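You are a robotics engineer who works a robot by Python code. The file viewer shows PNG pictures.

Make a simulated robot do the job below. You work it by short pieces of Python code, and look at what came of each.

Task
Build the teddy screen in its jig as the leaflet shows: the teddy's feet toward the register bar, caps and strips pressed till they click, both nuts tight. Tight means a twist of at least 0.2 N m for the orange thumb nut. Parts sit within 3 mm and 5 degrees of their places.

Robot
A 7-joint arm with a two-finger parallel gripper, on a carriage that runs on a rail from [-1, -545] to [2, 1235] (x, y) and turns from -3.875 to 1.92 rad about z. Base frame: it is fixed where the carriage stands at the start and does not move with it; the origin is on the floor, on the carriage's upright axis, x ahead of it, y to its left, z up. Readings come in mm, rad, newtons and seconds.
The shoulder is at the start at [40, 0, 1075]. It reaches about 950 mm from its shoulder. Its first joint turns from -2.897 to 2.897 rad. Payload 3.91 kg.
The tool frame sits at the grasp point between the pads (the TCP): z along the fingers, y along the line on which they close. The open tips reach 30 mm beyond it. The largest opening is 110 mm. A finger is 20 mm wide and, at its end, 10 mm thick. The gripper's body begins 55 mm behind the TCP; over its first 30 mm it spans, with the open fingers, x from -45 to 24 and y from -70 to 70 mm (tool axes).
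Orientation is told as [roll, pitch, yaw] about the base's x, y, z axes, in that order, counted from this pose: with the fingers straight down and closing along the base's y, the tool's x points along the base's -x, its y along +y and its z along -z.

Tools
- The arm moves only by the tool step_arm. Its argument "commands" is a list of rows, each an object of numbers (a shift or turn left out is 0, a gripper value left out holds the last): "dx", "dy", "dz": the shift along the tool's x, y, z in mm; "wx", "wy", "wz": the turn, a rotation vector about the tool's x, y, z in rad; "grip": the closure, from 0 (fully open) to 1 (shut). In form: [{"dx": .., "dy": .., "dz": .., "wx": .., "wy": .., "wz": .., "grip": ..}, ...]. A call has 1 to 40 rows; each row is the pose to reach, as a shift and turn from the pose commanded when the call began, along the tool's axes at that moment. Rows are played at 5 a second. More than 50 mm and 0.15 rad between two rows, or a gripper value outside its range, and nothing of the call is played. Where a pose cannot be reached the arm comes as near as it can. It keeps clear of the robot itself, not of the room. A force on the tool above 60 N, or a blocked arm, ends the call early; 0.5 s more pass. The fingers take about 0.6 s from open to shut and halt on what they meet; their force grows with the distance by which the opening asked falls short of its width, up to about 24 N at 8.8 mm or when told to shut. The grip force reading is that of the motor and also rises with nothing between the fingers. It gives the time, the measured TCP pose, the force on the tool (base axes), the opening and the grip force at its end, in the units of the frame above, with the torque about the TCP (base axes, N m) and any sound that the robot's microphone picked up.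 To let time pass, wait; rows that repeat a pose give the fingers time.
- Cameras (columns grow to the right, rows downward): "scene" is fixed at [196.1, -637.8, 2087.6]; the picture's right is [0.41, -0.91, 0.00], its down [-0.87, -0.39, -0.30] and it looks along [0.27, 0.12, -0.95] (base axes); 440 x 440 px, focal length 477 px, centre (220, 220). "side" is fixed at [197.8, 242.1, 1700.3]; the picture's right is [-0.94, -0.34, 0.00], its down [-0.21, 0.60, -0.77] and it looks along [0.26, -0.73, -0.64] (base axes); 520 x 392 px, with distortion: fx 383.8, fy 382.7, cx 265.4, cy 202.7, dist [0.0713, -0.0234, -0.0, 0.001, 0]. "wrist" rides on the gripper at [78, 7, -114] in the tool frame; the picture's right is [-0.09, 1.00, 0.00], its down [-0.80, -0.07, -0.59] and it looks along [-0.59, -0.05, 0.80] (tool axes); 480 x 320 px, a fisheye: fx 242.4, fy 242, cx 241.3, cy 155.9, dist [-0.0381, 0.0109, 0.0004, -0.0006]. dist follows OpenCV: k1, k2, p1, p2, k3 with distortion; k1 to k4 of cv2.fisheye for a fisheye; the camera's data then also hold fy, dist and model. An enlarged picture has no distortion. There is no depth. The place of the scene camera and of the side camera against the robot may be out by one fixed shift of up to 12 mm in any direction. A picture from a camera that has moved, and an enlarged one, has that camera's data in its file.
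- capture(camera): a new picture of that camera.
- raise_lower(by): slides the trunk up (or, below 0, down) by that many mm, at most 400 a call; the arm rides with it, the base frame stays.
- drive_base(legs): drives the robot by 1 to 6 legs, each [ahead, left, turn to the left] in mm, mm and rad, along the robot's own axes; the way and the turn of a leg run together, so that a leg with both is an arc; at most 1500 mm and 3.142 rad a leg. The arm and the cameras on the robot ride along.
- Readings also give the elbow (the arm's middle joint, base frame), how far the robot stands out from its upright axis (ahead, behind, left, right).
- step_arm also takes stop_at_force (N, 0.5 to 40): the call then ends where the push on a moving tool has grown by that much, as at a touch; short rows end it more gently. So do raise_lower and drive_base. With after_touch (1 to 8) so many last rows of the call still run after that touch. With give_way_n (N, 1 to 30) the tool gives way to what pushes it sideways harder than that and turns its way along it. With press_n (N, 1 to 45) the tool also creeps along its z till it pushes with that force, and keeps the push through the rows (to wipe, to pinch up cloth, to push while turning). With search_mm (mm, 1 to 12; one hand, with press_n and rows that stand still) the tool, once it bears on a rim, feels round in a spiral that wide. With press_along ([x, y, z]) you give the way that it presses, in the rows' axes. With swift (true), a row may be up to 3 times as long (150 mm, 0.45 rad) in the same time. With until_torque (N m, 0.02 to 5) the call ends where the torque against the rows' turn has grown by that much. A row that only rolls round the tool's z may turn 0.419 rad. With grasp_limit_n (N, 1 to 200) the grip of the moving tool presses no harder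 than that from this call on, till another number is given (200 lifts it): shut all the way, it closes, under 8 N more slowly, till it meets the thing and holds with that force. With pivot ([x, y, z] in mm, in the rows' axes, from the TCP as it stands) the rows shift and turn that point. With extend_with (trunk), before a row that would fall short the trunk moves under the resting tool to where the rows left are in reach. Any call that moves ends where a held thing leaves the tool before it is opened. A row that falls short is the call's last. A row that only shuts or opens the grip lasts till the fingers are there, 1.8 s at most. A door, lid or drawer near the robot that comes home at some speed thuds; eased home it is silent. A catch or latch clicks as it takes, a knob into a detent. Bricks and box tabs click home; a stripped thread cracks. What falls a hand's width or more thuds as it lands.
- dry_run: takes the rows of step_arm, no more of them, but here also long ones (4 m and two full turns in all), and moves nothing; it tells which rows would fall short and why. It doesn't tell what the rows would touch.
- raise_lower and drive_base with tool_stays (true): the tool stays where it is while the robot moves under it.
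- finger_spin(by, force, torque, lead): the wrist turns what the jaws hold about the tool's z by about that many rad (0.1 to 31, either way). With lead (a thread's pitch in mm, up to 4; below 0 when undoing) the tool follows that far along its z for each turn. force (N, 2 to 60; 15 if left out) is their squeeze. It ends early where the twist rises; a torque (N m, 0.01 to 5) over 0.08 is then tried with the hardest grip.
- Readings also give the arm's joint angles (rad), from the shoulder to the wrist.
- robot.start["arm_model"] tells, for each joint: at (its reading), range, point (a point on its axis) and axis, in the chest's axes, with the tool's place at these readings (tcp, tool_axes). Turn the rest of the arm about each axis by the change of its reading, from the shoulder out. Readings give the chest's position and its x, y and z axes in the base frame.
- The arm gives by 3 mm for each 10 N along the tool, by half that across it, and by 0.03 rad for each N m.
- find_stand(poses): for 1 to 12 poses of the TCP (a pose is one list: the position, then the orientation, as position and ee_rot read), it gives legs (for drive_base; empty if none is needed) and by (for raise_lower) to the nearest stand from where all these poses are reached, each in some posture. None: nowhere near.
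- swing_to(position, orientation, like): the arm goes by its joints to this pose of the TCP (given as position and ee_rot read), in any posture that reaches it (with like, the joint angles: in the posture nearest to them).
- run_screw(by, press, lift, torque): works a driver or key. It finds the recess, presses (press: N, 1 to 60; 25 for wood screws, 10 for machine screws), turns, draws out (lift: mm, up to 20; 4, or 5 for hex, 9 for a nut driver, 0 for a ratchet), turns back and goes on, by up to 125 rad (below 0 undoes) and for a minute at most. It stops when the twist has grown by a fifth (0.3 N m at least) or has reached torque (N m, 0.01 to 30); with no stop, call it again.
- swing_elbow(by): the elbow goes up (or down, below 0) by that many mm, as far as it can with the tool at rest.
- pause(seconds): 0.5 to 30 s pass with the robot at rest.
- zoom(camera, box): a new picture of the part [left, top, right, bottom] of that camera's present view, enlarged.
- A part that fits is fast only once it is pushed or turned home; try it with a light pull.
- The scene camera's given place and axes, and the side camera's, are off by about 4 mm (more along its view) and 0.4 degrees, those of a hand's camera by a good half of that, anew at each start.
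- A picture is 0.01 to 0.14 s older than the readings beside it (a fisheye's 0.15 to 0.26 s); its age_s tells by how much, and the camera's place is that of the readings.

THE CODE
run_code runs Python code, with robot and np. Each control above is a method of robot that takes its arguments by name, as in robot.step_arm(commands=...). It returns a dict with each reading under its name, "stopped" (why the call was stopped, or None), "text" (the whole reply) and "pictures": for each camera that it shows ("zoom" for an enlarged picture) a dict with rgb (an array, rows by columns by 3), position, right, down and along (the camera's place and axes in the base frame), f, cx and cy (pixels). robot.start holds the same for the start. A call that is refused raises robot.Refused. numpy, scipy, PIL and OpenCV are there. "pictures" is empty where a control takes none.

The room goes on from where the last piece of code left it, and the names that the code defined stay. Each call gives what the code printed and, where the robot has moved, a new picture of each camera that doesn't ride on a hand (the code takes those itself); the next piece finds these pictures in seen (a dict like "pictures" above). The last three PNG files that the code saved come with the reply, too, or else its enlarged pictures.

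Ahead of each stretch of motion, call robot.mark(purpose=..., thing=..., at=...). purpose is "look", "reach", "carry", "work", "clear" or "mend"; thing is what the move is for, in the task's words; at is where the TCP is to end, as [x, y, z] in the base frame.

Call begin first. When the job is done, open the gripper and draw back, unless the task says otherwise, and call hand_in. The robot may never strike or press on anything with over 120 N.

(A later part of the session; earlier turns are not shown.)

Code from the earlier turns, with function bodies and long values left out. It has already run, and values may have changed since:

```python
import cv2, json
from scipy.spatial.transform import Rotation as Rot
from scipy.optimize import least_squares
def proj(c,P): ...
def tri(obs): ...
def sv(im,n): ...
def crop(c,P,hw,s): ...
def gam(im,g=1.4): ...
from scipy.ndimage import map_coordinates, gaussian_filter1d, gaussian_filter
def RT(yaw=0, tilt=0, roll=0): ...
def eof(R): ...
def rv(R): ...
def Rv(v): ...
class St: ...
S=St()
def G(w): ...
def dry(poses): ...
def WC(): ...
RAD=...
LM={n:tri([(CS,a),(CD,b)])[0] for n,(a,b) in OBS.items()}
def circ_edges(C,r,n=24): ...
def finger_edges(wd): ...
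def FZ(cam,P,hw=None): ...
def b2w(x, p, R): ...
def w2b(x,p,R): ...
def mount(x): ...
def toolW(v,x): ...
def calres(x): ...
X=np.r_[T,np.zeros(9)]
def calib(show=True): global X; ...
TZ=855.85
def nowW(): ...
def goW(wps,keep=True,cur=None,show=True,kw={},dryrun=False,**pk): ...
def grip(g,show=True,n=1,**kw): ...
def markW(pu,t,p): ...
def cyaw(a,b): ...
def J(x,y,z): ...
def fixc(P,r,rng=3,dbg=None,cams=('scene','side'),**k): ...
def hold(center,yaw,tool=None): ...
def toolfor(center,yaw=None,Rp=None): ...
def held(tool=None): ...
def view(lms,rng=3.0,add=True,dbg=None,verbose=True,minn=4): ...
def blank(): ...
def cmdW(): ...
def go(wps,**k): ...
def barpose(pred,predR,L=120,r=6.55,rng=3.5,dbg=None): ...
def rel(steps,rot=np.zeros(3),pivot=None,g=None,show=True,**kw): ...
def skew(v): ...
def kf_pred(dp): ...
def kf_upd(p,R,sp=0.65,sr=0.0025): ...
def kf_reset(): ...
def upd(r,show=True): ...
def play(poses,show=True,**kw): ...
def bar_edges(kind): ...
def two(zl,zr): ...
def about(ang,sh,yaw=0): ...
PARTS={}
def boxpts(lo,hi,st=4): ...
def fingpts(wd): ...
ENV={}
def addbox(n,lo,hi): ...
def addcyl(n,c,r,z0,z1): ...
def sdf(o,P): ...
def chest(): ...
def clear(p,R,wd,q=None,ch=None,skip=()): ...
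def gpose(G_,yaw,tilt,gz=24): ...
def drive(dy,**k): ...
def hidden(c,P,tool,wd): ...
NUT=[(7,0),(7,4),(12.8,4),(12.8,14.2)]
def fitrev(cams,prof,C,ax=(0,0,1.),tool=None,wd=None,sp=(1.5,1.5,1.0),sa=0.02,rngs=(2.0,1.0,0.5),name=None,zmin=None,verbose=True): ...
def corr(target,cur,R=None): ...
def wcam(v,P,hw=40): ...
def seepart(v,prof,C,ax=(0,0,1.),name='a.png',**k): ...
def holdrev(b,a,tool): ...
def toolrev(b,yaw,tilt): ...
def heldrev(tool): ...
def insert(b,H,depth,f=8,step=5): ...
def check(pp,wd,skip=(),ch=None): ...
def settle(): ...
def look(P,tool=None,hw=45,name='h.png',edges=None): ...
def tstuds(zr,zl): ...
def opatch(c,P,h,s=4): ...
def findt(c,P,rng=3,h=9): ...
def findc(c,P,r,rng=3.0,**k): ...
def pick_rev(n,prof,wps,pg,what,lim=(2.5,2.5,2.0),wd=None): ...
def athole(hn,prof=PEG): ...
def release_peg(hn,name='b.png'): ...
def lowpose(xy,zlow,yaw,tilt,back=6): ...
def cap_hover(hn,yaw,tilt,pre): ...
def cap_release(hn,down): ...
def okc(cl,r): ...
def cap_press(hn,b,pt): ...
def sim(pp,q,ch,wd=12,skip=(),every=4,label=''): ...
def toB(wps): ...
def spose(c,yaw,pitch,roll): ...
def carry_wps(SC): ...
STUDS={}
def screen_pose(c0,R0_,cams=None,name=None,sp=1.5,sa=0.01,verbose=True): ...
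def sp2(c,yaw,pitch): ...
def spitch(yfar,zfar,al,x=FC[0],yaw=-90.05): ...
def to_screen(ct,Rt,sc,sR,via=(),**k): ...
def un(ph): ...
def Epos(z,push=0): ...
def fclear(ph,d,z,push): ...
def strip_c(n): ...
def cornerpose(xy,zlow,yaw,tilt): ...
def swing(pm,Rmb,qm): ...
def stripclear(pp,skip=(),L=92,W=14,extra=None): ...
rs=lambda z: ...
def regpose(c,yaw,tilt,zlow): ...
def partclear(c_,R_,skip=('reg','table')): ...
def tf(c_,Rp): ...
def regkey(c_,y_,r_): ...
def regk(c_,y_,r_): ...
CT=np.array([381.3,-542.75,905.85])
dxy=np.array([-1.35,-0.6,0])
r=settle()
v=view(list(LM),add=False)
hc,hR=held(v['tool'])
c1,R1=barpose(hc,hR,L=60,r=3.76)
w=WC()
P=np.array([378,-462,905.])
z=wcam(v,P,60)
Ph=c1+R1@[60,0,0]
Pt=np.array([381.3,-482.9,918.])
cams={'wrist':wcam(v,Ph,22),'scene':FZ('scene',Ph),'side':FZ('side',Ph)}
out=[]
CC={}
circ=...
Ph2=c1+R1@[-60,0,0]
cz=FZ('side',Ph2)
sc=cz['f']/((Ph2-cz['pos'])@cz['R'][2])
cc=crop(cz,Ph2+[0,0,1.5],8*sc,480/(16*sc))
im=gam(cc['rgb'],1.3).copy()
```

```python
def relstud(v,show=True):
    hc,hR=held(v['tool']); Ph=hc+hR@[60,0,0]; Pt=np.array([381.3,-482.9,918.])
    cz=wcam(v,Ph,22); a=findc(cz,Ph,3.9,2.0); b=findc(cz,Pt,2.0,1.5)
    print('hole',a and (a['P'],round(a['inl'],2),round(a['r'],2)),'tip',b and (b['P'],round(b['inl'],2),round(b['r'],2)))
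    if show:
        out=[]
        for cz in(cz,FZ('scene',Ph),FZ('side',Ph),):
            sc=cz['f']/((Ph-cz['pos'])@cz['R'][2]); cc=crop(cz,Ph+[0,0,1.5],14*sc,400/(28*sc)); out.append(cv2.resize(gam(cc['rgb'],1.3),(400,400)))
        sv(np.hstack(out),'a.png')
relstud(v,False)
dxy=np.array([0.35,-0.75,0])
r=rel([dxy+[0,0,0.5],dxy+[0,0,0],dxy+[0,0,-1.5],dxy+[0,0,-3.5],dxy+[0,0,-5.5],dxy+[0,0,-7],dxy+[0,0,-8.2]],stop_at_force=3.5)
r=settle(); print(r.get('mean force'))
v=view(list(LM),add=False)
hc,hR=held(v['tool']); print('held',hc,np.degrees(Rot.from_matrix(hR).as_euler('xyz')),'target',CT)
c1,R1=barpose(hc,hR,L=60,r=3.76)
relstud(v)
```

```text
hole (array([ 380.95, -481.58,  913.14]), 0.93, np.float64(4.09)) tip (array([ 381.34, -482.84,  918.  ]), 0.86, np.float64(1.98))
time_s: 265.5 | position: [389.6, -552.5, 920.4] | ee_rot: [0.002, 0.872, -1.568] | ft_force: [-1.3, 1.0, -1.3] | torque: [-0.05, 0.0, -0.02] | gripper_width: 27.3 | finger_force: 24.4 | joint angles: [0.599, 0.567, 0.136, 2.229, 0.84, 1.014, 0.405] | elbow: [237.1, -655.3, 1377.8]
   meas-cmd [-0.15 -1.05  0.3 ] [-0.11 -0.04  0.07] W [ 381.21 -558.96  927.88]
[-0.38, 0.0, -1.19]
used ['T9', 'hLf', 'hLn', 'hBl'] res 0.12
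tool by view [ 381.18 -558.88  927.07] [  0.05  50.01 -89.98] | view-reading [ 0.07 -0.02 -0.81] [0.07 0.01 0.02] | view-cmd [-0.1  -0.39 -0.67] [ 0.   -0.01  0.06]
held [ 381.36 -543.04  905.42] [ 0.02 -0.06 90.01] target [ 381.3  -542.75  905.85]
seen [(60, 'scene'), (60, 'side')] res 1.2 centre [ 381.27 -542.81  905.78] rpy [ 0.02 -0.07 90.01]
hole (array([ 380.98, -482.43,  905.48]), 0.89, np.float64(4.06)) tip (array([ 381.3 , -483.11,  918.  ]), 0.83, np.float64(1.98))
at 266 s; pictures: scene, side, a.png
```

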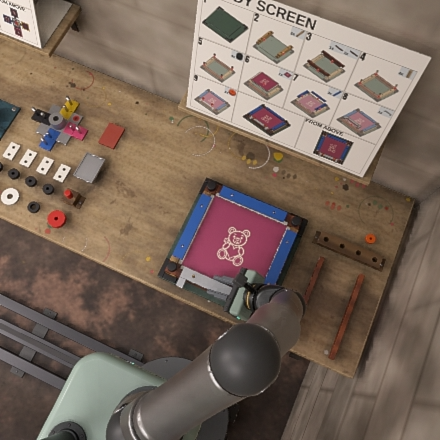

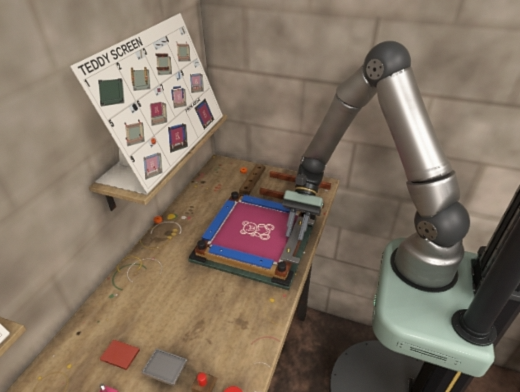

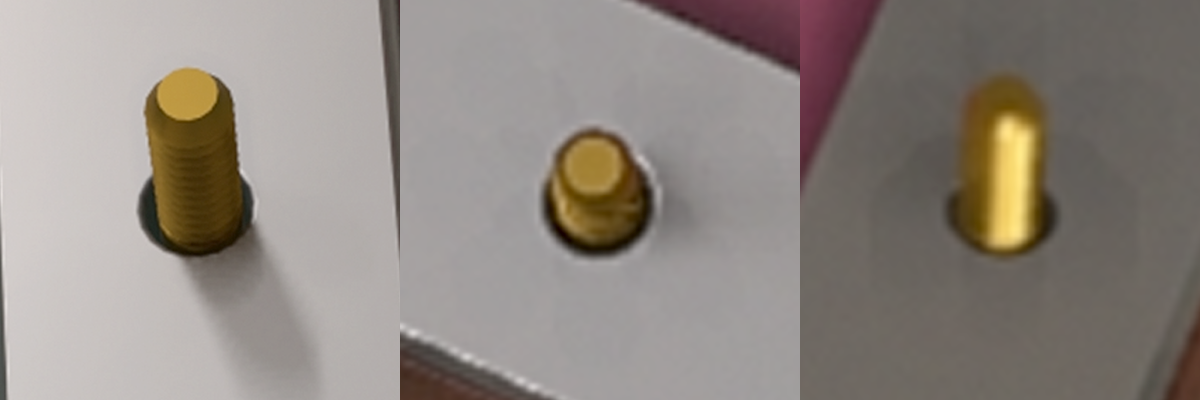

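```python
z=wcam(v,np.array([381.3,-482.9,911.]),12); sv(cv2.resize(gam(z['rgb'],1.6),(600,600),interpolation=cv2.INTER_CUBIC),'a.png')
zs_=np.linspace(906.5,916,200); 
cz=z; dirc=(cz['pos']-[381.3,-482.9,911.])*[1,1,0]; dirc/=np.linalg.norm(dirc)
uv=proj(cz,np.c_[np.tile(np.array([381.3,-483.0])+3*dirc[:2],(200,1)),zs_])-.5
pr=map_coordinates(cz['rgb'].astype(float).sum(2),[uv[:,1],uv[:,0]],order=1); pr=pr-np.polyval(np.polyfit(zs_-911,pr,4),zs_-911)
ps=np.linspace(.5,3,251); am=[abs((pr*np.exp(2j*np.pi*zs_/p_)).sum()) for p_ in ps]; print('ring spacing',ps[np.argmax(am)])
r=rel([[0,0,-0.8]],show=True)
markW('clear','register bar',v['tool'][0]+[0,0,40])
r=grip(G(38))
addbox('regbar',[367.3,-635,897.85],[395.3,-451,905.85]); addbox('leg1',[343,-469,897.85],[368,-451,905.85]); addbox('leg2',[343,-635,897.85],[368,-617,905.85])
addcyl('ts1',[381.3,-483],3,898,918.2); addcyl('ts2',[381.3,-603],3,898,918.2)
print(PARTS.get('n1'),PARTS.get('n2'),LM['n1'],RAD['n1'])
```

```text
ring spacing 1.0
time_s: 266.3 | position: [389.5, -552.4, 920.3] | ee_rot: [0.002, 0.872, -1.568] | ft_force: [0.0, 1.3, -1.3] | torque: [-0.03, 0.01, -0.01] | gripper_width: 27.3 | finger_force: 23.6 | joint angles: [0.599, 0.569, 0.138, 2.229, 0.84, 1.012, 0.405] | elbow: [237.1, -655.3, 1377.8]
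   meas-cmd [-0.17 -0.38  0.84] [-0.07 -0.02  0.04] W [ 381.11 -558.86  927.78]
time_s: 266.9 | position: [389.0, -550.7, 919.8] | ee_rot: [0.002, 0.871, -1.568] | ft_force: [0.0, -0.9, -0.5] | mean force: [-0.1, 0.22, -0.12] | torque: [0.0, -0.02, 0.0] | gripper_width: 38.3 | finger_force: 0.0 | joint angles: [0.599, 0.571, 0.138, 2.231, 0.841, 1.011, 0.403] | elbow: [236.7, -653.8, 1373.0]
   meas-cmd [-0.61  1.46  0.03] [-0.11 -0.02  0.03] W [ 380.61 -557.16  927.28]
[ 672.52 -863.71  870.06] [ 826.9  -512.11  870.05] [ 672.52 -863.71  870.06] 3.3
at 267 s; pictures: scene, side, a.png
```

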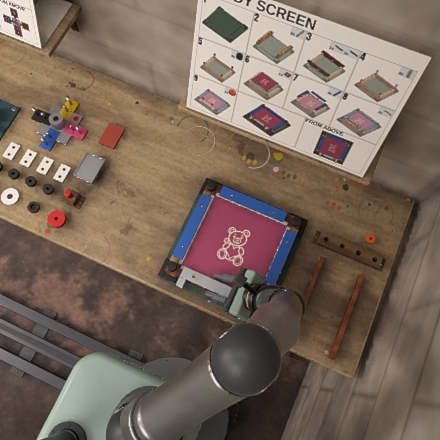

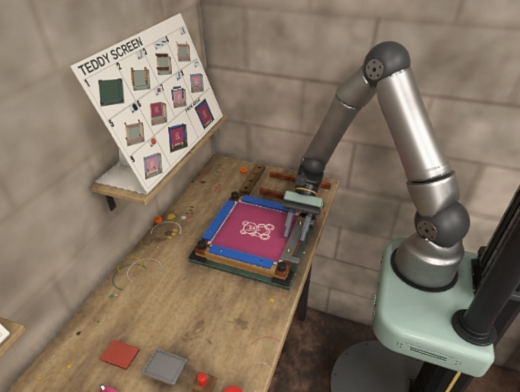

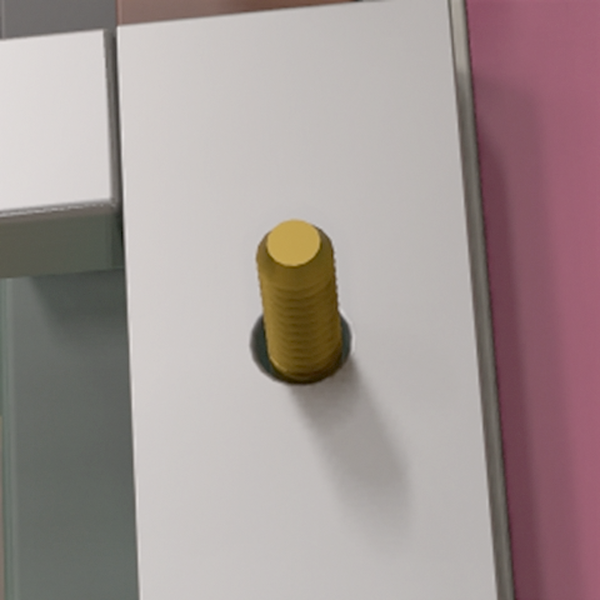

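```python
n1=PARTS['n1']; pg=np.array([n1[0],n1[1],TZ+4.8+30]); Rg=RT(-8,0)
p0,R0_=cmdW()
wps=[(p0+[0,-4,22],R0_,None),(p0+[25,-50,55],Rv(rv(Rg@R0_.T)*0.15)@R0_,None),(np.array([590,-840,965.]),RT(-15,0),G(36)),(pg+[-12,0,45],Rg,G(36)),(pg+[0,0,24],Rg,None),(pg+[0,0,14],Rg,None)]
pp=go(wps,dryrun=True); print(len(pp))
cl=check(pp,38,skip=('regbar',)); r=dry(pp)
if okc(cl,r):
    markW('reach','orange thumb nut',pg)
    play(pp); settle(); v=view(list(LM),add=False); print('target',pg)
    look(np.r_[n1[:2],865],hw=45)
```

```text
18
clearance {'fing': (7.2, 'n1'), 'hand': (31.5, 'rwall'), 'arm': (33.1, 'shelf')} ik 0.0 [ 0.5   1.2   0.09  0.7  -0.09  1.25 -0.3 ]
dry: every row is in reach
time_s: 270.8 | position: [682.7, -855.3, 896.2] | ee_rot: [0.0, 0.003, -0.139] | ft_force: [-0.1, -0.8, 0.3] | torque: [0.01, 0.0, -0.01] | gripper_width: 36.5 | finger_force: 0.1 | joint angles: [0.497, 1.204, 0.066, 0.689, -0.066, 1.253, -0.307] | elbow: [363.9, -699.5, 1180.1]
   meas-cmd [ 1.23  1.42 -1.03] [ 0.    0.21 -0.07] W [ 673.75 -862.29  903.61]
used ['r1', 'r2', 'r3', 'r4', 'n1', 'T10'] res 0.14
tool by view [ 673.79 -862.84  902.39] [ 0.05  0.17 -8.01] | view-reading [ 0.14 -0.24 -1.12] [ 0.07 -0.05  0.06] | view-cmd [ 0.36 -0.18 -1.42] [ 0.06  0.09 -0.02]
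target [ 672.52 -863.71  890.65]
at 271 s; pictures: scene, side, h.png
```

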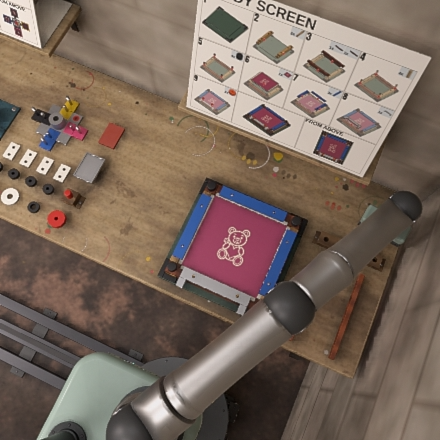

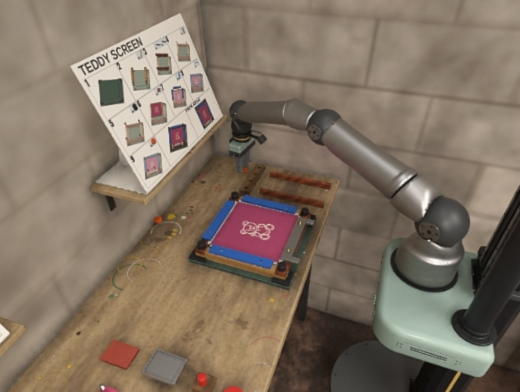

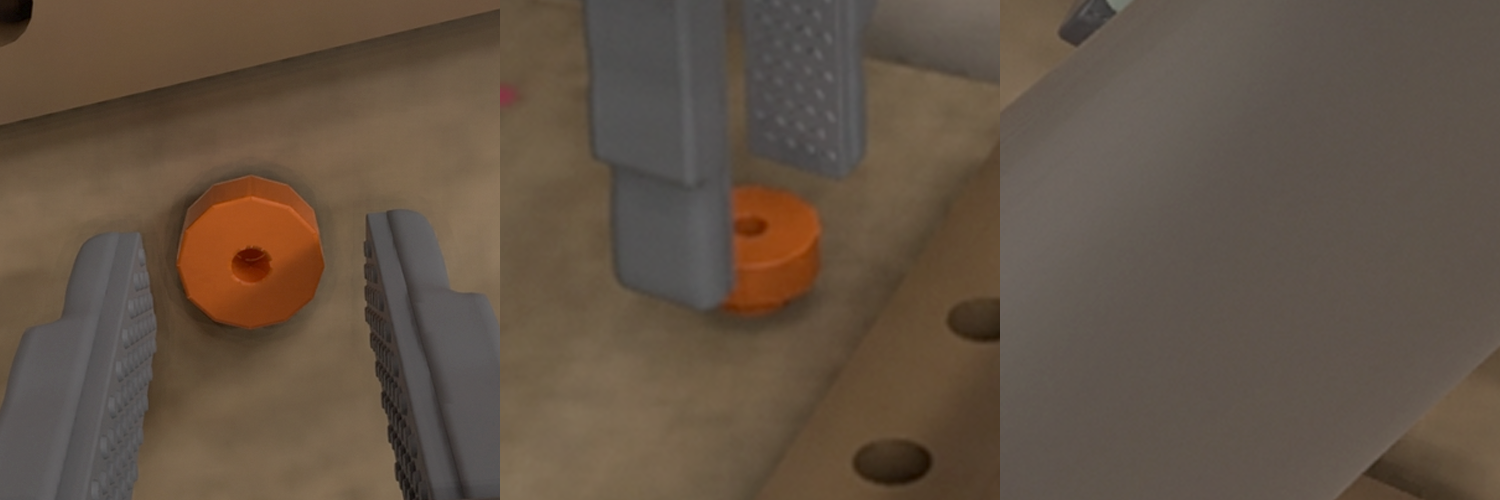

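```python
def nutphase(cz,top,rg=(11.,15.)):
    """centre and flat-normal angle of the nut's top face from one picture"""
    an=np.radians(np.arange(0,360,2.)); rr=np.linspace(*rg,81)
    Pp=top+np.stack([rr[None]*np.cos(an)[:,None],rr[None]*np.sin(an)[:,None],0*an[:,None]*rr[None]],-1)
    uv=proj(cz,Pp.reshape(-1,3)).reshape(len(an),len(rr),2)-.5
    im=cv2.GaussianBlur(cz['rgb'].astype(np.float32),(0,0),0.7)
    sm=np.stack([map_coordinates(im[...,j],[uv[...,1],uv[...,0]],order=1) for j in range(3)],-1)
    g=np.linalg.norm(sm[:,4:]-sm[:,:-4],axis=-1); re=rr[2:-2][g.argmax(1)]
    best=None
    for ph in range(0,30,3):
        def f(x):
            q=np.c_[re*np.cos(an)-x[0],re*np.sin(an)-x[1]]; a=np.degrees(np.arctan2(q[:,1],q[:,0]))
            return np.hypot(*q.T)*np.cos(np.radians((a-x[2]+15)%30-15))-x[3]
        so=least_squares(f,[0,0,ph,12.6],loss='cauchy',f_scale=0.08)
        if best is None or so.cost<best.cost: best=so
    x=best.x; print('nut top',top+[x[0],x[1],0],'flat normal',round(x[2]%30,1),'apothem',round(x[3],2),'inl',(np.abs(best.fun)<.15).mean().round(2))
    return top+[x[0],x[1],0],x[2]%30
top,phs=nutphase(wcam(v,n1,25),n1.copy())
cur=np.degrees(eof(v['tool'][1]))[2]; dyaw=(phs-cur+15)%30-15; print('turn by',dyaw)
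d_=np.r_[top[:2],pg[2]]-v['tool'][0]; print(d_)
r=rel([d_*[1,1,.35],d_*[1,1,.7],d_],rot=[0,0,np.radians(np.clip(dyaw,-8.3,8.3))],stop_at_force=3)
r=grip(1.0)
LM.pop('n1')
v=view(list(LM),add=False)
top,phs=nutphase(wcam(v,n1,25),n1.copy())
a=findc(wcam(v,top,25),top,3.3,2); print(a and (a['P'],a['inl'],a['r']))
holdrev(top-[0,0,14.2],(0,0,1),v['tool']); print(S.hp)
look(np.r_[n1[:2],865],hw=35)
```

```text
nut top [ 672.63 -863.81  870.06] flat normal 1.5 apothem 12.55 inl 0.83
turn by 9.478161461991
[ -1.16  -0.98 -11.74]
time_s: 272.3 | position: [680.4, -856.6, 884.4] | ee_rot: [0.001, 0.002, 0.007] | ft_force: [0.4, 0.1, 1.3] | torque: [-0.01, 0.03, 0.03] | gripper_width: 36.5 | finger_force: 0.0 | joint angles: [0.508, 1.211, 0.089, 0.707, -0.087, 1.229, -0.445] | elbow: [365.0, -701.6, 1175.0]
   meas-cmd [-0.82  0.04 -0.26] [ 0.03  0.07 -0.01] W [ 671.44 -863.59  891.82]
time_s: 272.9 | position: [680.3, -856.6, 884.6] | ee_rot: [0.002, 0.002, 0.005] | ft_force: [0.2, -0.5, 0.4] | mean force: [-0.1, 0.0, 0.0] | torque: [0.01, 0.02, -0.02] | gripper_width: 24.1 | finger_force: 24.0 | joint angles: [0.508, 1.213, 0.089, 0.7, -0.087, 1.232, -0.447] | elbow: [366.2, -704.5, 1173.5]
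   meas-cmd [-0.56  0.03  0.07] [ 0.08  0.05 -0.12] W [ 671.34 -863.59  892.02]
used ['r1', 'r2', 'r3', 'r4', 'T7'] res 0.06
tool by view [ 672.59 -864.33  891.65] [0.09 0.1  0.33] | view-reading [ 1.25 -0.73 -0.37] [-0.01 -0.05  0.14] | view-cmd [ 0.69 -0.7  -0.3 ] [0.07 0.01 0.02]
nut top [ 672.68 -864.44  870.06] flat normal 0.8 apothem 12.56 inl 0.65
(array([ 672.72, -864.41,  870.06]), 0.9027777777777778, np.float64(3.3627453931188453))
[-0.15 -0.17 35.79]
at 273 s; pictures: scene, side, h.png
```

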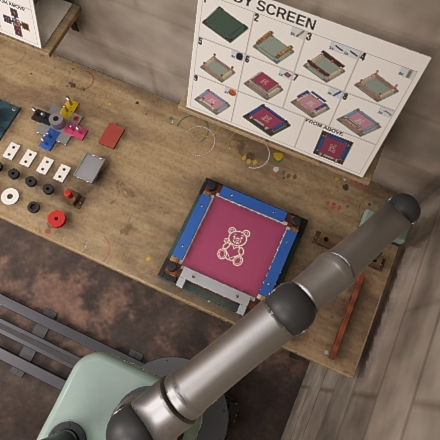

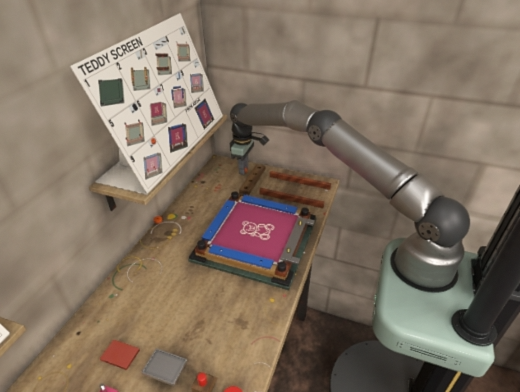

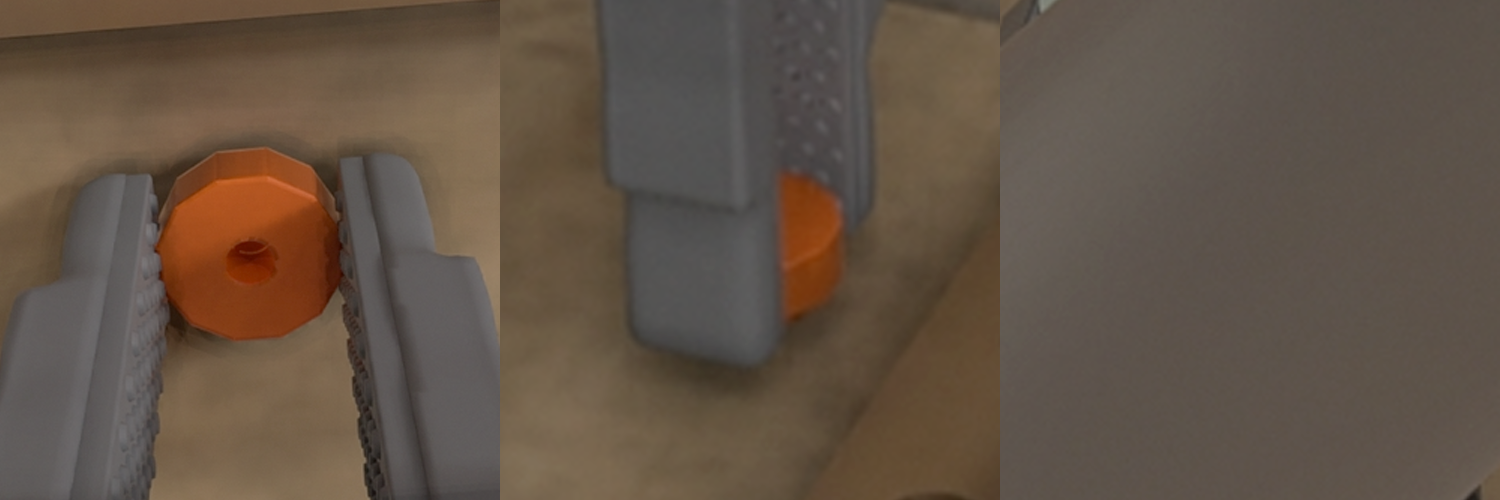

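```python
ENV.pop('n1')
TS=[(3.0,0),(3.0,10.3),(2.0,12.1)]
TIP={}
for n,P in dict(Tl=[381.3,-483.0,905.85],Tr=[381.3,-603.0,905.85]).items():
    P=np.array(P); cams=[FZ(cc,P+[0,0,6]) for cc in('side','scene')]
    b,a=fitrev(cams,TS,P,sp=(1.,1.,.2),sa=0.002,name=n+'.png'); TIP[n]=b
    print(n,'tip',fixc(P+[0,0,12.1],2.0,rng=2,cams=('scene',)))
for n in('Rnear','Rfar','Br','Lnear'): print(n,fixc(np.r_[STUDS[n][:2],905.75],3.75))
```

```text
fit bottom [ 381.5  -482.93  905.43] axis lean deg [-0.  0.] n [52, 53] med [0.15, 0.09]
Tl tip (array([ 381.88, -482.79,  917.95]), 'scene')
fit bottom [ 381.71 -603.12  905.18] axis lean deg [-0. -0.] n [58, 53] med [0.21, 0.06]
Tr tip (array([ 382.1 , -603.23,  917.95]), 'scene')
Rnear (array([ 441.61, -662.82,  905.46]), 'both 0.21')
Rfar (array([ 561.72, -664.2 ,  905.46]), 'both 0.12')
Br (array([ 622.  , -602.85,  905.6 ]), 'both 0.13')
Lnear (array([ 441.24, -422.78,  905.6 ]), 'both 0.14')
at 273 s; pictures: Tl.png, Tr.png
```

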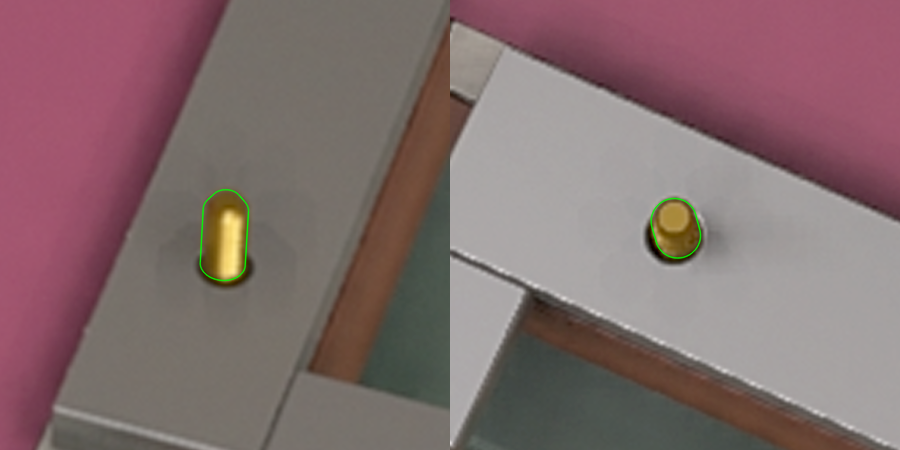

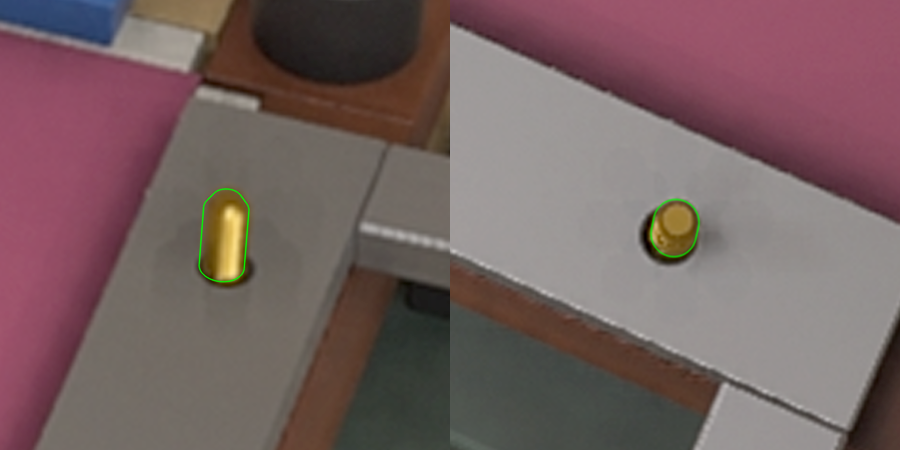

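```python
for n,P in dict(hRn=[441.6,-662.85,905.6],hBr=[621.9,-602.85,905.6]).items(): LM[n]=np.array(P); RAD[n]=3.75
LM['tl']=np.array([381.65,-482.9,917.8]); RAD['tl']=2.0
TR=np.array([381.8,-603.15,917.7]); TL=np.array([381.65,-482.9,917.7])
Rh=RT(0,0); ph=TR+[0,0,6]-Rh@S.hp; print(ph)
p0,R0_=cmdW()
wps=[(p0+[0,0,16],R0_,None),(p0+[-30,8,55],R0_,None),(np.array([560,-800,985.]),Rh,None),(ph+[15,-18,24],Rh,None),(ph+[0,0,8],Rh,None),(ph,Rh,None)]
pp=go(wps,dryrun=True); print(len(pp))
cl=check(pp,24); r=dry(pp)
print([round(min(float(sdf(o,(b2w(X,p,R)[0]+b2w(X,p,R)[1]@S.hp)[None]).min()) for n,o in ENV.items()),1) for p,R,_ in pp])
if okc(cl,r):
    markW('carry','orange thumb nut',ph-[0,0,8])
    play(pp); settle(); v=view(list(LM),add=False)
    b,a=heldrev(v['tool']); print('nut bottom',b,a,'target',TR)
    bs,as_=fitrev([FZ('side',b+[0,0,7]),wcam(v,b+[0,0,7],30)],NUT,b,tool=v['tool'],sa=0.005,name='a.png')
    look(b,hw=35)
```

```text
[ 381.65 -602.98  959.49]
14
clearance {'fing': (14.4, 'ts2'), 'hand': (34.4, 'rwall'), 'arm': (33.4, 'shelf')} ik 0.0 [ 0.33  0.25  0.16  2.32 -0.07  0.58 -0.12]
dry: every row is in reach
[9.8, 25.4, 38.2, 53.2, 63.6, 71.1, 70.9, 66.3, 47.6, 42.3, 42.9, 27.5, 11.0, 5.5]
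time_s: 276.1 | position: [389.2, -596.5, 950.1] | ee_rot: [0.003, 0.001, 0.006] | ft_force: [0.5, -0.3, 0.5] | torque: [-0.02, 0.0, 0.03] | gripper_width: 24.1 | finger_force: 24.0 | joint angles: [0.328, 0.248, 0.143, 2.318, -0.063, 0.581, -0.134] | elbow: [163.8, -565.8, 1436.9]
   meas-cmd [-0.9   0.03 -1.89] [0.15 0.09 0.24] W [ 380.75 -602.95  957.6 ]
used ['T1', 'T2', 'hLn', 'tl'] res 0.1
tool by view [ 381.13 -603.42  957.74] [0.06 0.25 0.23] | view-reading [ 0.18 -0.17 -0.17] [ 0.02  0.04 -0.01] | view-cmd [ 0.17 -0.4  -0.42] [0.03 0.25 0.16]
nut bottom [ 381.12 -603.56  921.95] [0. 0. 1.] target [ 381.8  -603.15  917.7 ]
fit bottom [ 381.78 -603.73  921.21] axis lean deg [ 0.01 -0.01] n [45, 88] med [0.15, 0.27]
at 277 s; pictures: scene, side, a.png, h.png
```

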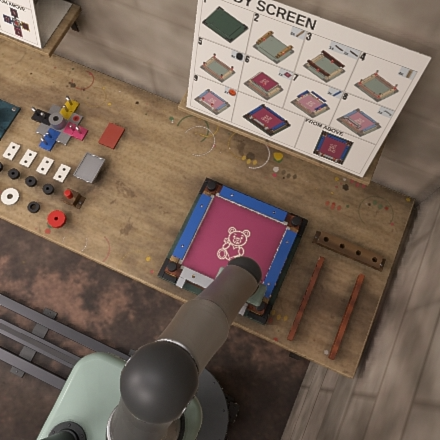

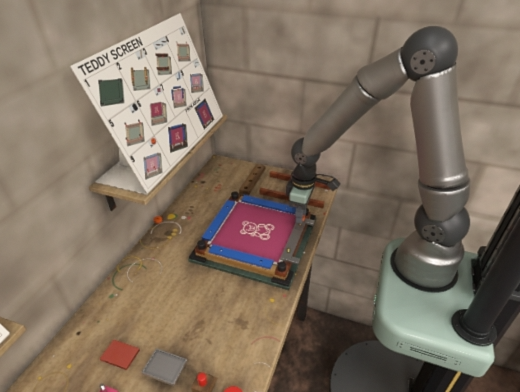

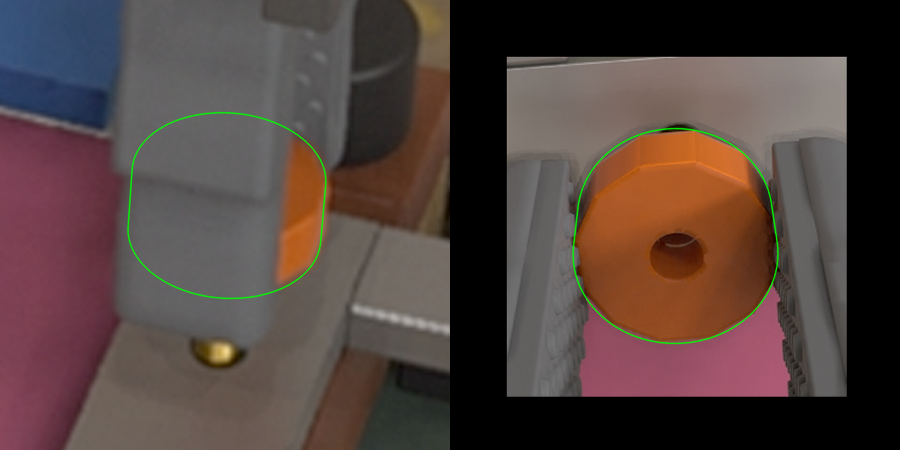

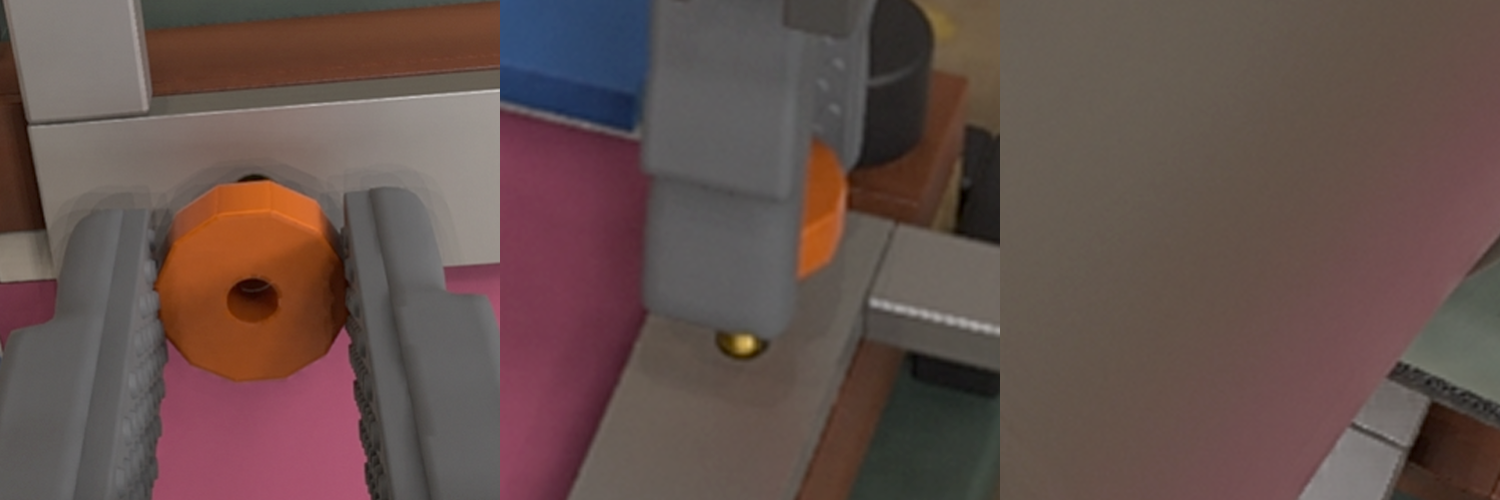

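```python
dxy=np.array([0.45,0.45,0])
r=rel([dxy+[0,0,-z] for z in(1.5,3,4.5,6,7.5,9,10.5,12,13.5,15)],stop_at_force=3)
r=settle(); print(r.get('mean force'),r['torque'])
v=view(list(LM),add=False)
b,a=heldrev(v['tool']); print('nut bottom',b,a,'target',TR)
look(b,hw=35)
```

```text
time_s: 279.2 | position: [389.4, -597.1, 938.2] | ee_rot: [0.001, 0.003, 0.006] | ft_force: [0.1, -0.7, -0.2] | torque: [0.0, -0.01, -0.01] | gripper_width: 24.1 | finger_force: 23.5 | joint angles: [0.323, 0.276, 0.138, 2.325, -0.072, 0.546, -0.126] | elbow: [173.2, -571.6, 1433.9] | stopped in row 10: the force on the tool changed by as much as was asked; the commanded pose now lies on the row's line, as far along as the tool got
   meas-cmd [ -0.01  -0.53 -12.45] [0.01 0.2  0.17] W [ 380.94 -603.55  945.7 ]
STOPPED: stopped in row 10: the force on the tool changed by as much as was asked; the commanded pose now lies on the row's line, as far along as the tool got
[-1.17, -0.76, 0.22] [0.0, 0.08, -0.01]
used ['T1', 'T2', 'hLn', 'tl'] res 0.09
tool by view [ 381.32 -603.13  945.91] [0.05 0.28 0.21] | view-reading [0.08 0.42 0.1 ] [ 0.07 -0.1   0.08] | view-cmd [0.38 0.42 0.2 ] [ 0.01  0.07 -0.03]
nut bottom [ 381.3  -603.28  910.12] [0. 0. 1.] target [ 381.8  -603.15  917.7 ]
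at 280 s; pictures: scene, side, h.png
```

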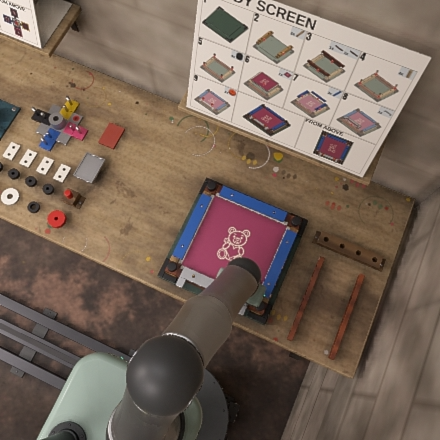

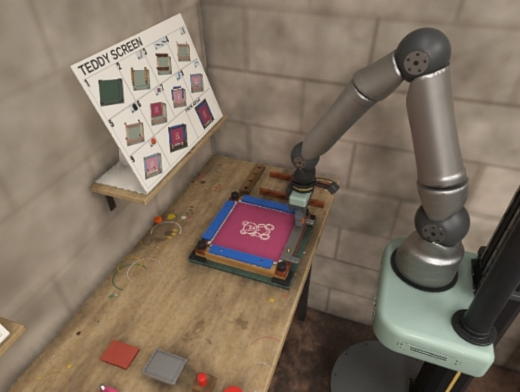

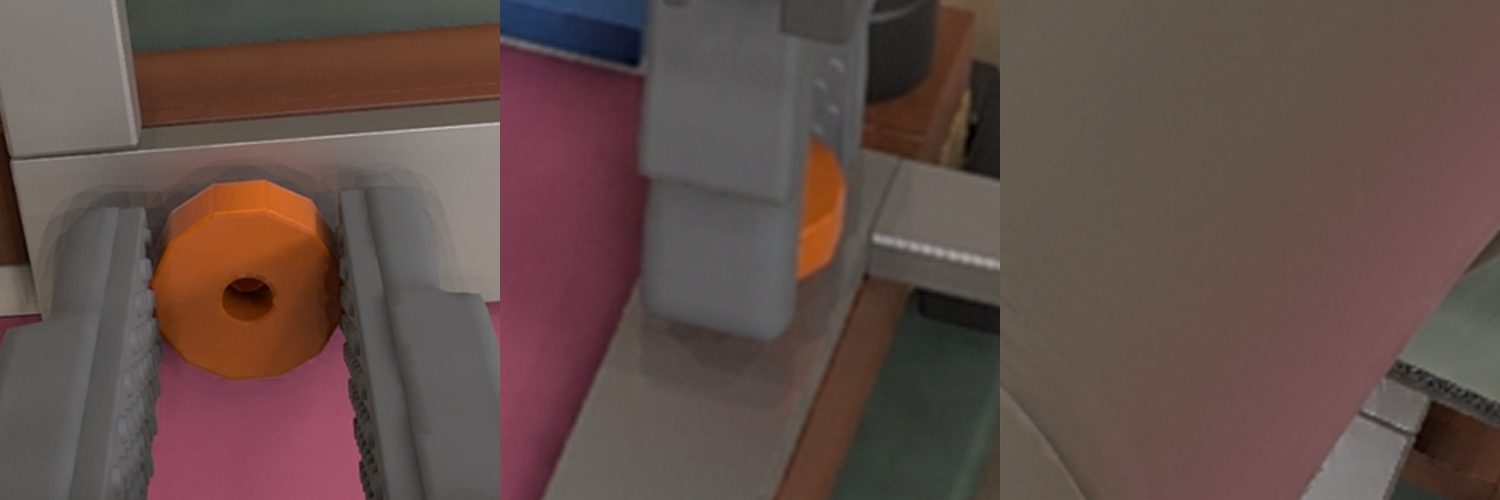

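```python
markW('work','orange thumb nut',v['tool'][0]-[0,0,4.3])
r=robot.finger_spin(by=12.0,force=15,torque=0.3,lead=1.0); print(r['text']); upd(r,False); kf_reset()
v=view(list(LM),add=False)
bs,as_=fitrev([FZ('side',b+[0,0,7]),wcam(v,b+[0,0,7],30)],NUT,np.r_[TR[:2],908.2],tool=v['tool'],sa=0.005,sp=(.5,.5,2),name='a.png')
look(b,hw=35)
```

```text
time_s: 316.5
position: [389.2, -595.4, 936.0]
ee_rot: [0.008, -0.001, -2.579]
ft_force: [0.0, -0.1, -0.3]
mean force: [-0.08, -0.38, -0.07]
torque: [0.03, 0.01, -0.02]
gripper_width: 37.9
finger_force: 0.1
joint angles: [-0.433, 0.349, -0.695, 2.33, 0.405, 0.572, 2.011]
elbow: [188.5, -482.3, 1423.9]
trunk travel left (down, up): [-522.0, 68.0]
robot x, y, heading: [-0.4, -528.5, 0.009]
stands out: [486.0, 209.0, 1976.0, 226.0]
chest position: [-1.3, -530.6, 1077.0]
chest axes: [[1.0, 0.0076, 0.0], [-0.0076, 1.0, 0.0], [0.0, 0.0, 1.0]]
fingers rolled: 12.008
strokes: 5
['fingers rolled: 12.008', 'strokes: 5']
used ['hRn', 'tl'] res 0.03
tool by view [ 381.6  -602.9   942.93] [   0.48   -0.08 -147.71] | view-reading [ 0.86 -1.05 -0.57] [-0.   -0.03  0.16] | view-cmd [ 0.86 -1.05 -0.57] [-0.   -0.03  0.16]
fit bottom [ 381.46 -602.93  907.39] axis lean deg [-0.01 -0.01] n [61, 140] med [0.12, 0.22]
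at 317 s; pictures: scene, side, a.png, h.png
```

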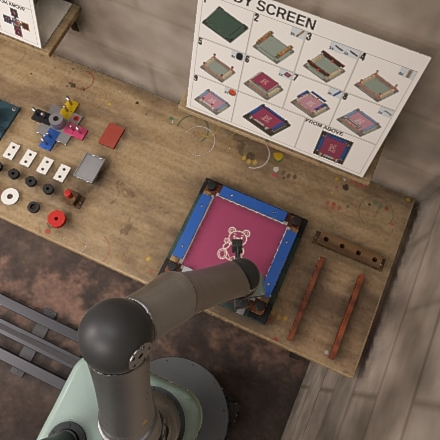

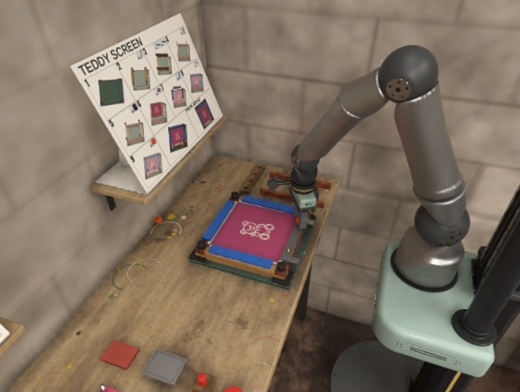

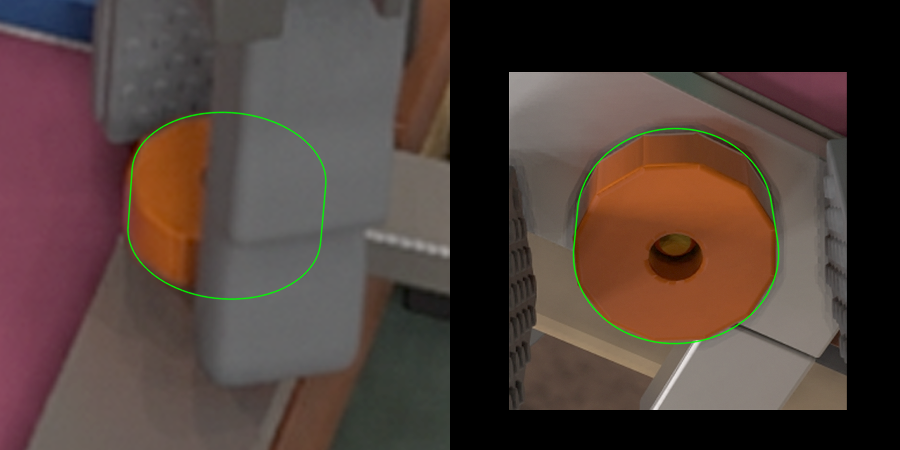

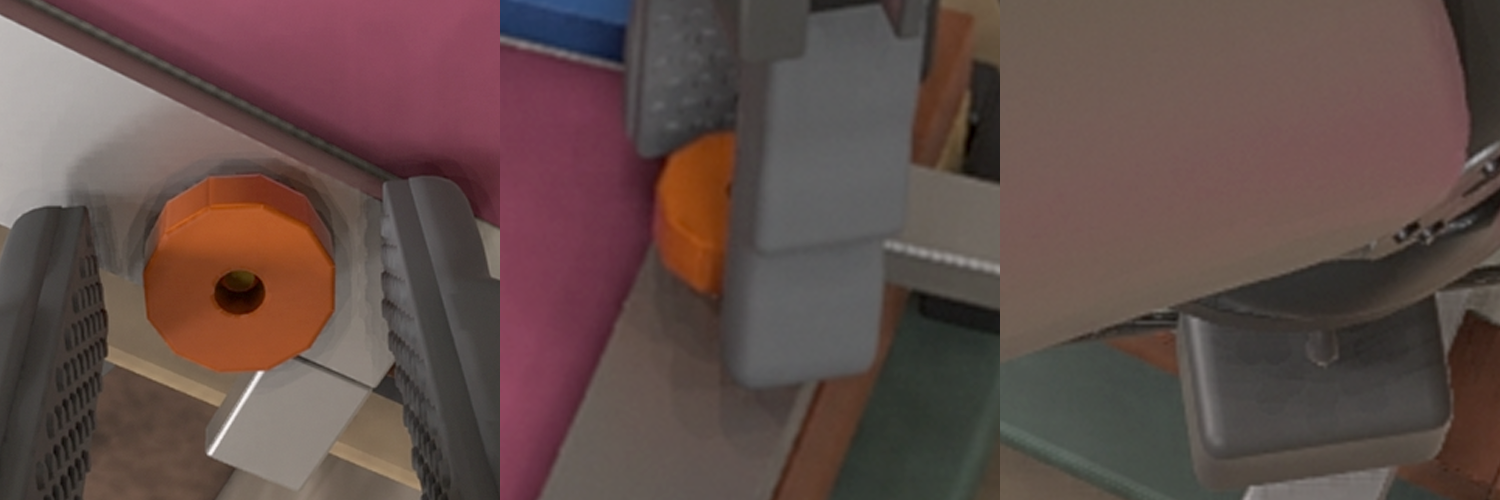

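```python
r=robot.finger_spin(by=22.0,force=15,torque=0.3,lead=1.0); print(r['text']); upd(r,False); kf_reset()
v=view(list(LM),add=False)
bs,as_=fitrev([FZ('side',b+[0,0,7]),wcam(v,b+[0,0,7],30)],NUT,np.r_[TR[:2],906.],tool=v['tool'],sa=0.005,sp=(.5,.5,2),name='a.png')
look(b,hw=35)
```

```text
time_s: 378.9
position: [390.2, -595.4, 934.7]
ee_rot: [-0.004, -0.016, -1.851]
ft_force: [0.0, -0.2, -1.0]
mean force: [0.23, -0.19, -0.21]
torque: [0.0, 0.0, 0.01]
gripper_width: 38.2
finger_force: 0.1
joint angles: [-0.367, 0.34, -0.613, 2.325, 0.335, 0.567, 1.354]
elbow: [192.9, -492.1, 1426.0]
trunk travel left (down, up): [-522.0, 68.0]
robot x, y, heading: [-0.4, -528.5, 0.009]
stands out: [452.0, 209.0, 1976.0, 226.0]
chest position: [-1.3, -530.6, 1077.0]
chest axes: [[1.0, 0.0076, 0.0], [-0.0076, 1.0, 0.0], [0.0, 0.0, 1.0]]
fingers rolled: 14.923
strokes: 7
stopped: the twist at the wrist rose to the torque asked for
['fingers rolled: 14.923', 'strokes: 7', 'stopped: the twist at the wrist rose to the torque asked for']
used ['r1', 'r2', 'r3', 'r4', 'T3', 'hRn'] res 0.08
tool by view [ 381.91 -602.6   940.58] [  -0.29   -1.01 -106.21] | view-reading [ 0.17 -0.75 -1.62] [-0.05  0.05 -0.06] | view-cmd [ 0.17 -0.75 -1.62] [-0.05  0.05 -0.06]
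fit bottom [ 381.2  -602.81  904.51] axis lean deg [-0.02 -6.27] n [110, 144] med [0.08, 0.15]
at 379 s; pictures: scene, side, a.png, h.png
```

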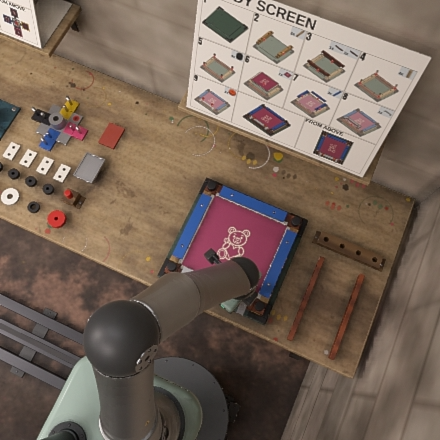

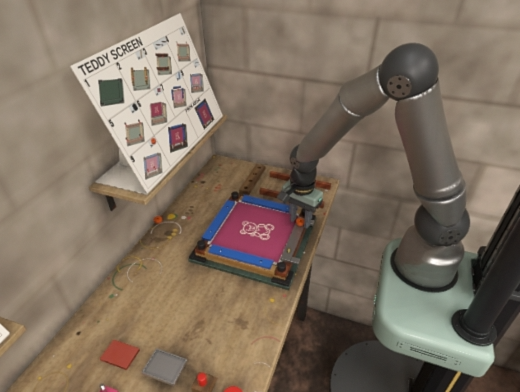

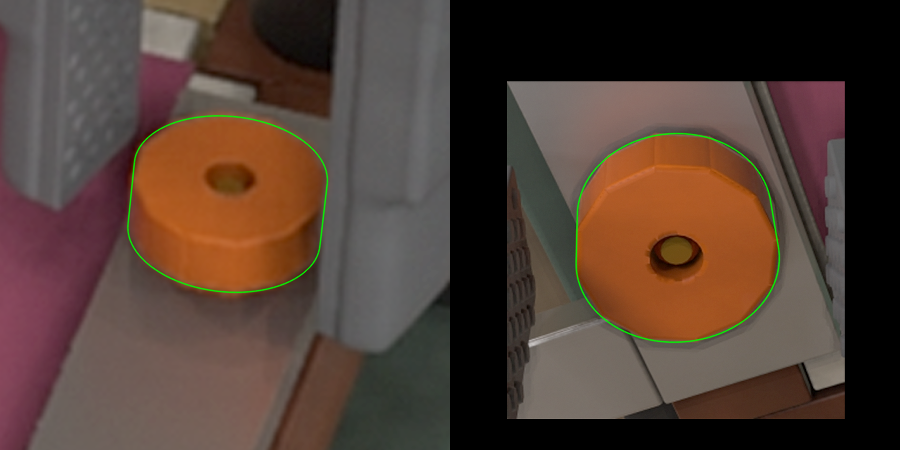

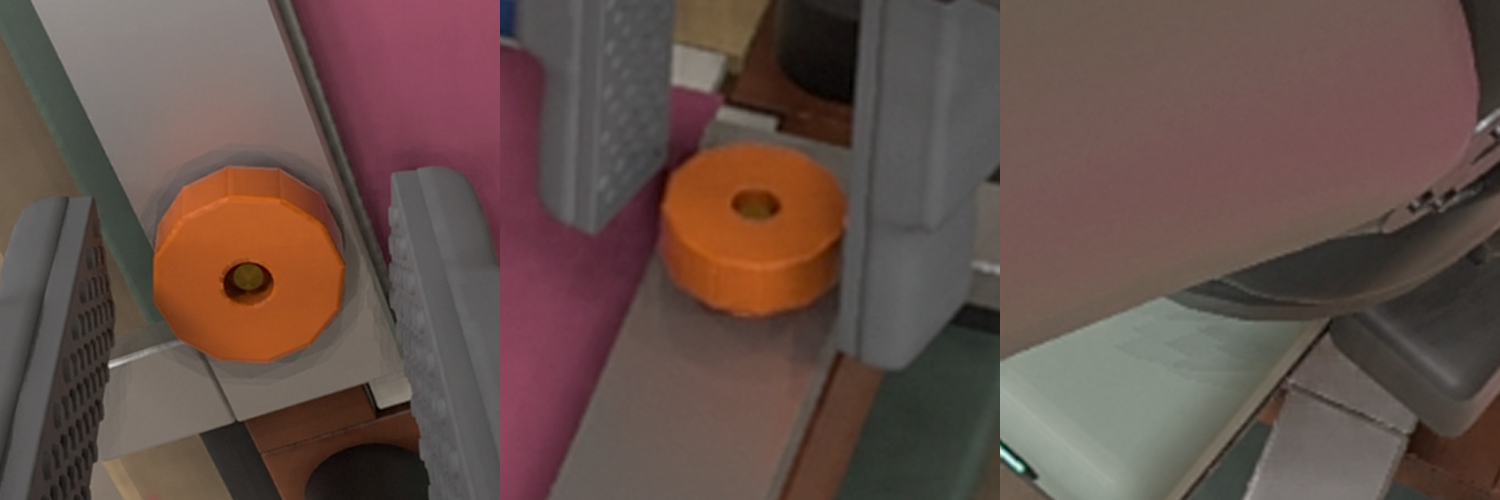

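```python
top=np.array([381.6,-603,920.]); cw=wcam(v,top,25); cs_=FZ('side',top)
a1=findc(cw,top,3.3,2); a2=findc(cs_,top,3.3,2); print(a1 and (a1['P'],a1['inl']),a2 and (a2['P'],a2['inl']))
if a1 and a2: print(tri([(cw,a1['uv']),(cs_,a2['uv'])]))
nutphase(cw,top); nutphase(cs_,top)
addcyl('nutR',[381.6,-603],13.2,905.8,920.2)
n2=PARTS['n2']; t2,ph2=nutphase(FZ('side',n2),n2.copy()); print(fixc(n2,3.3,cams=('side',)))
pg,Rg=lowpose(n2[:2],TZ+2.2,0,42,back=5); print(pg)
p0,R0_=cmdW()
wps=[(p0+[0,0,20],R0_,None),(p0+[30,8,42],RT(-95,0),None),(np.array([660,-520,975.]),RT(-5,18),G(36)),(pg+[-75,0,58],RT(0,36),None),(pg+[-36,0,30],RT(0,41),None),(pg+[-14,0,12],Rg,None)]
pp=go(wps,dryrun=True); print(len(pp))
q=sim(pp,S.r['joint angles'],chest(),36,every=2,skip=('nutR',)); r=dry(pp)
print(clear(pg,Rg,36,q,skip=('n2',)))
cz=FZ('side',n2); sc=cz['f']/((n2-cz['pos'])@cz['R'][2]); cc=crop(cz,n2,45*sc,600/(90*sc)); im=gam(cc['rgb'],1.5).copy()
for x_,col in((838,(255,0,0)),(841,(0,255,0))):
    uv=proj(cc,np.array([[x_,-440,TZ],[x_,-600,TZ]])); cv2.line(im,tuple(uv[0].astype(int)),tuple(uv[1].astype(int)),col,1)
sv(im,'a.png')
```

```text
(array([ 381.68, -602.55,  920.  ]), 0.9861111111111112) (array([ 380.68, -601.82,  920.  ]), 0.9166666666666666)
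(array([ 381.19, -603.7 ,  918.15]), array([0.12, 0.12]))
nut top [ 381.69 -602.51  920.  ] flat normal 5.7 apothem 12.52 inl 0.88
nut top [ 380.71 -601.63  920.  ] flat normal 8.9 apothem 12.66 inl 0.43
nut top [ 826.97 -511.99  870.05] flat normal 24.8 apothem 12.7 inl 0.34
(array([ 827.37, -512.18,  870.05]), 'side')
[ 810.17 -512.11  887.04]
21
 0 [-0.39  0.32 -0.63  2.32  0.31  0.59  1.38] e 0.000 dq 0.03 elb [ 184. -495. 1428.]
 2 [-0.39  0.29 -0.61  2.23  0.26  0.69  1.29] e 0.000 dq 0.09 elb [ 175. -498. 1432.]
 4 [-0.38  0.34 -0.54  2.13  0.23  0.68  1.11] e 0.000 dq 0.09 elb [ 194. -490. 1424.]
 6 [-0.35  0.4  -0.47  2.03  0.2   0.66  0.93] e 0.000 dq 0.09 elb [ 214. -485. 1413.]
 8 [-0.31  0.46 -0.4   1.94  0.17  0.63  0.74] e 0.000 dq 0.10 elb [ 234. -483. 1402.]
 10 [-0.26  0.52 -0.32  1.83  0.14  0.61  0.53] e 0.000 dq 0.10 elb [ 254. -485. 1389.]
 12 [-0.2   0.58 -0.23  1.72  0.1   0.59  0.32] e 0.000 dq 0.11 elb [ 275. -491. 1375.]
 14 [-0.13  0.65 -0.13  1.6   0.07  0.59  0.1 ] e 0.000 dq 0.11 elb [ 297. -501. 1357.]
 16 [-0.1   0.74 -0.08  1.55  0.07  0.3   0.02] e 0.000 dq 0.16 elb [ 323. -505. 1331.]
 18 [-0.08  0.9  -0.06  1.42  0.07  0.11 -0.01] e 0.000 dq 0.09 elb [ 360. -508. 1282.]
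 20 [-0.07  0.98 -0.06  1.33  0.07  0.1  -0.01] e 0.000 dq 0.02 elb [ 375. -508. 1257.]
 {'fing': (9.9, 'n2'), 'hand': (15.3, 'shelf'), 'arm': (11.4, 'shelf')}
dry: every row is in reach
({'fing': (2.2, 'table'), 'hand': (12.6, 'SB'), 'arm': (19.0, 'shelf')}, array([-0.07,  1.03, -0.06,  1.25,  0.07,  0.13, -0.01]), np.float64(3.3876399091780504e-06))
at 379 s; pictures: scene, side, a.png
```

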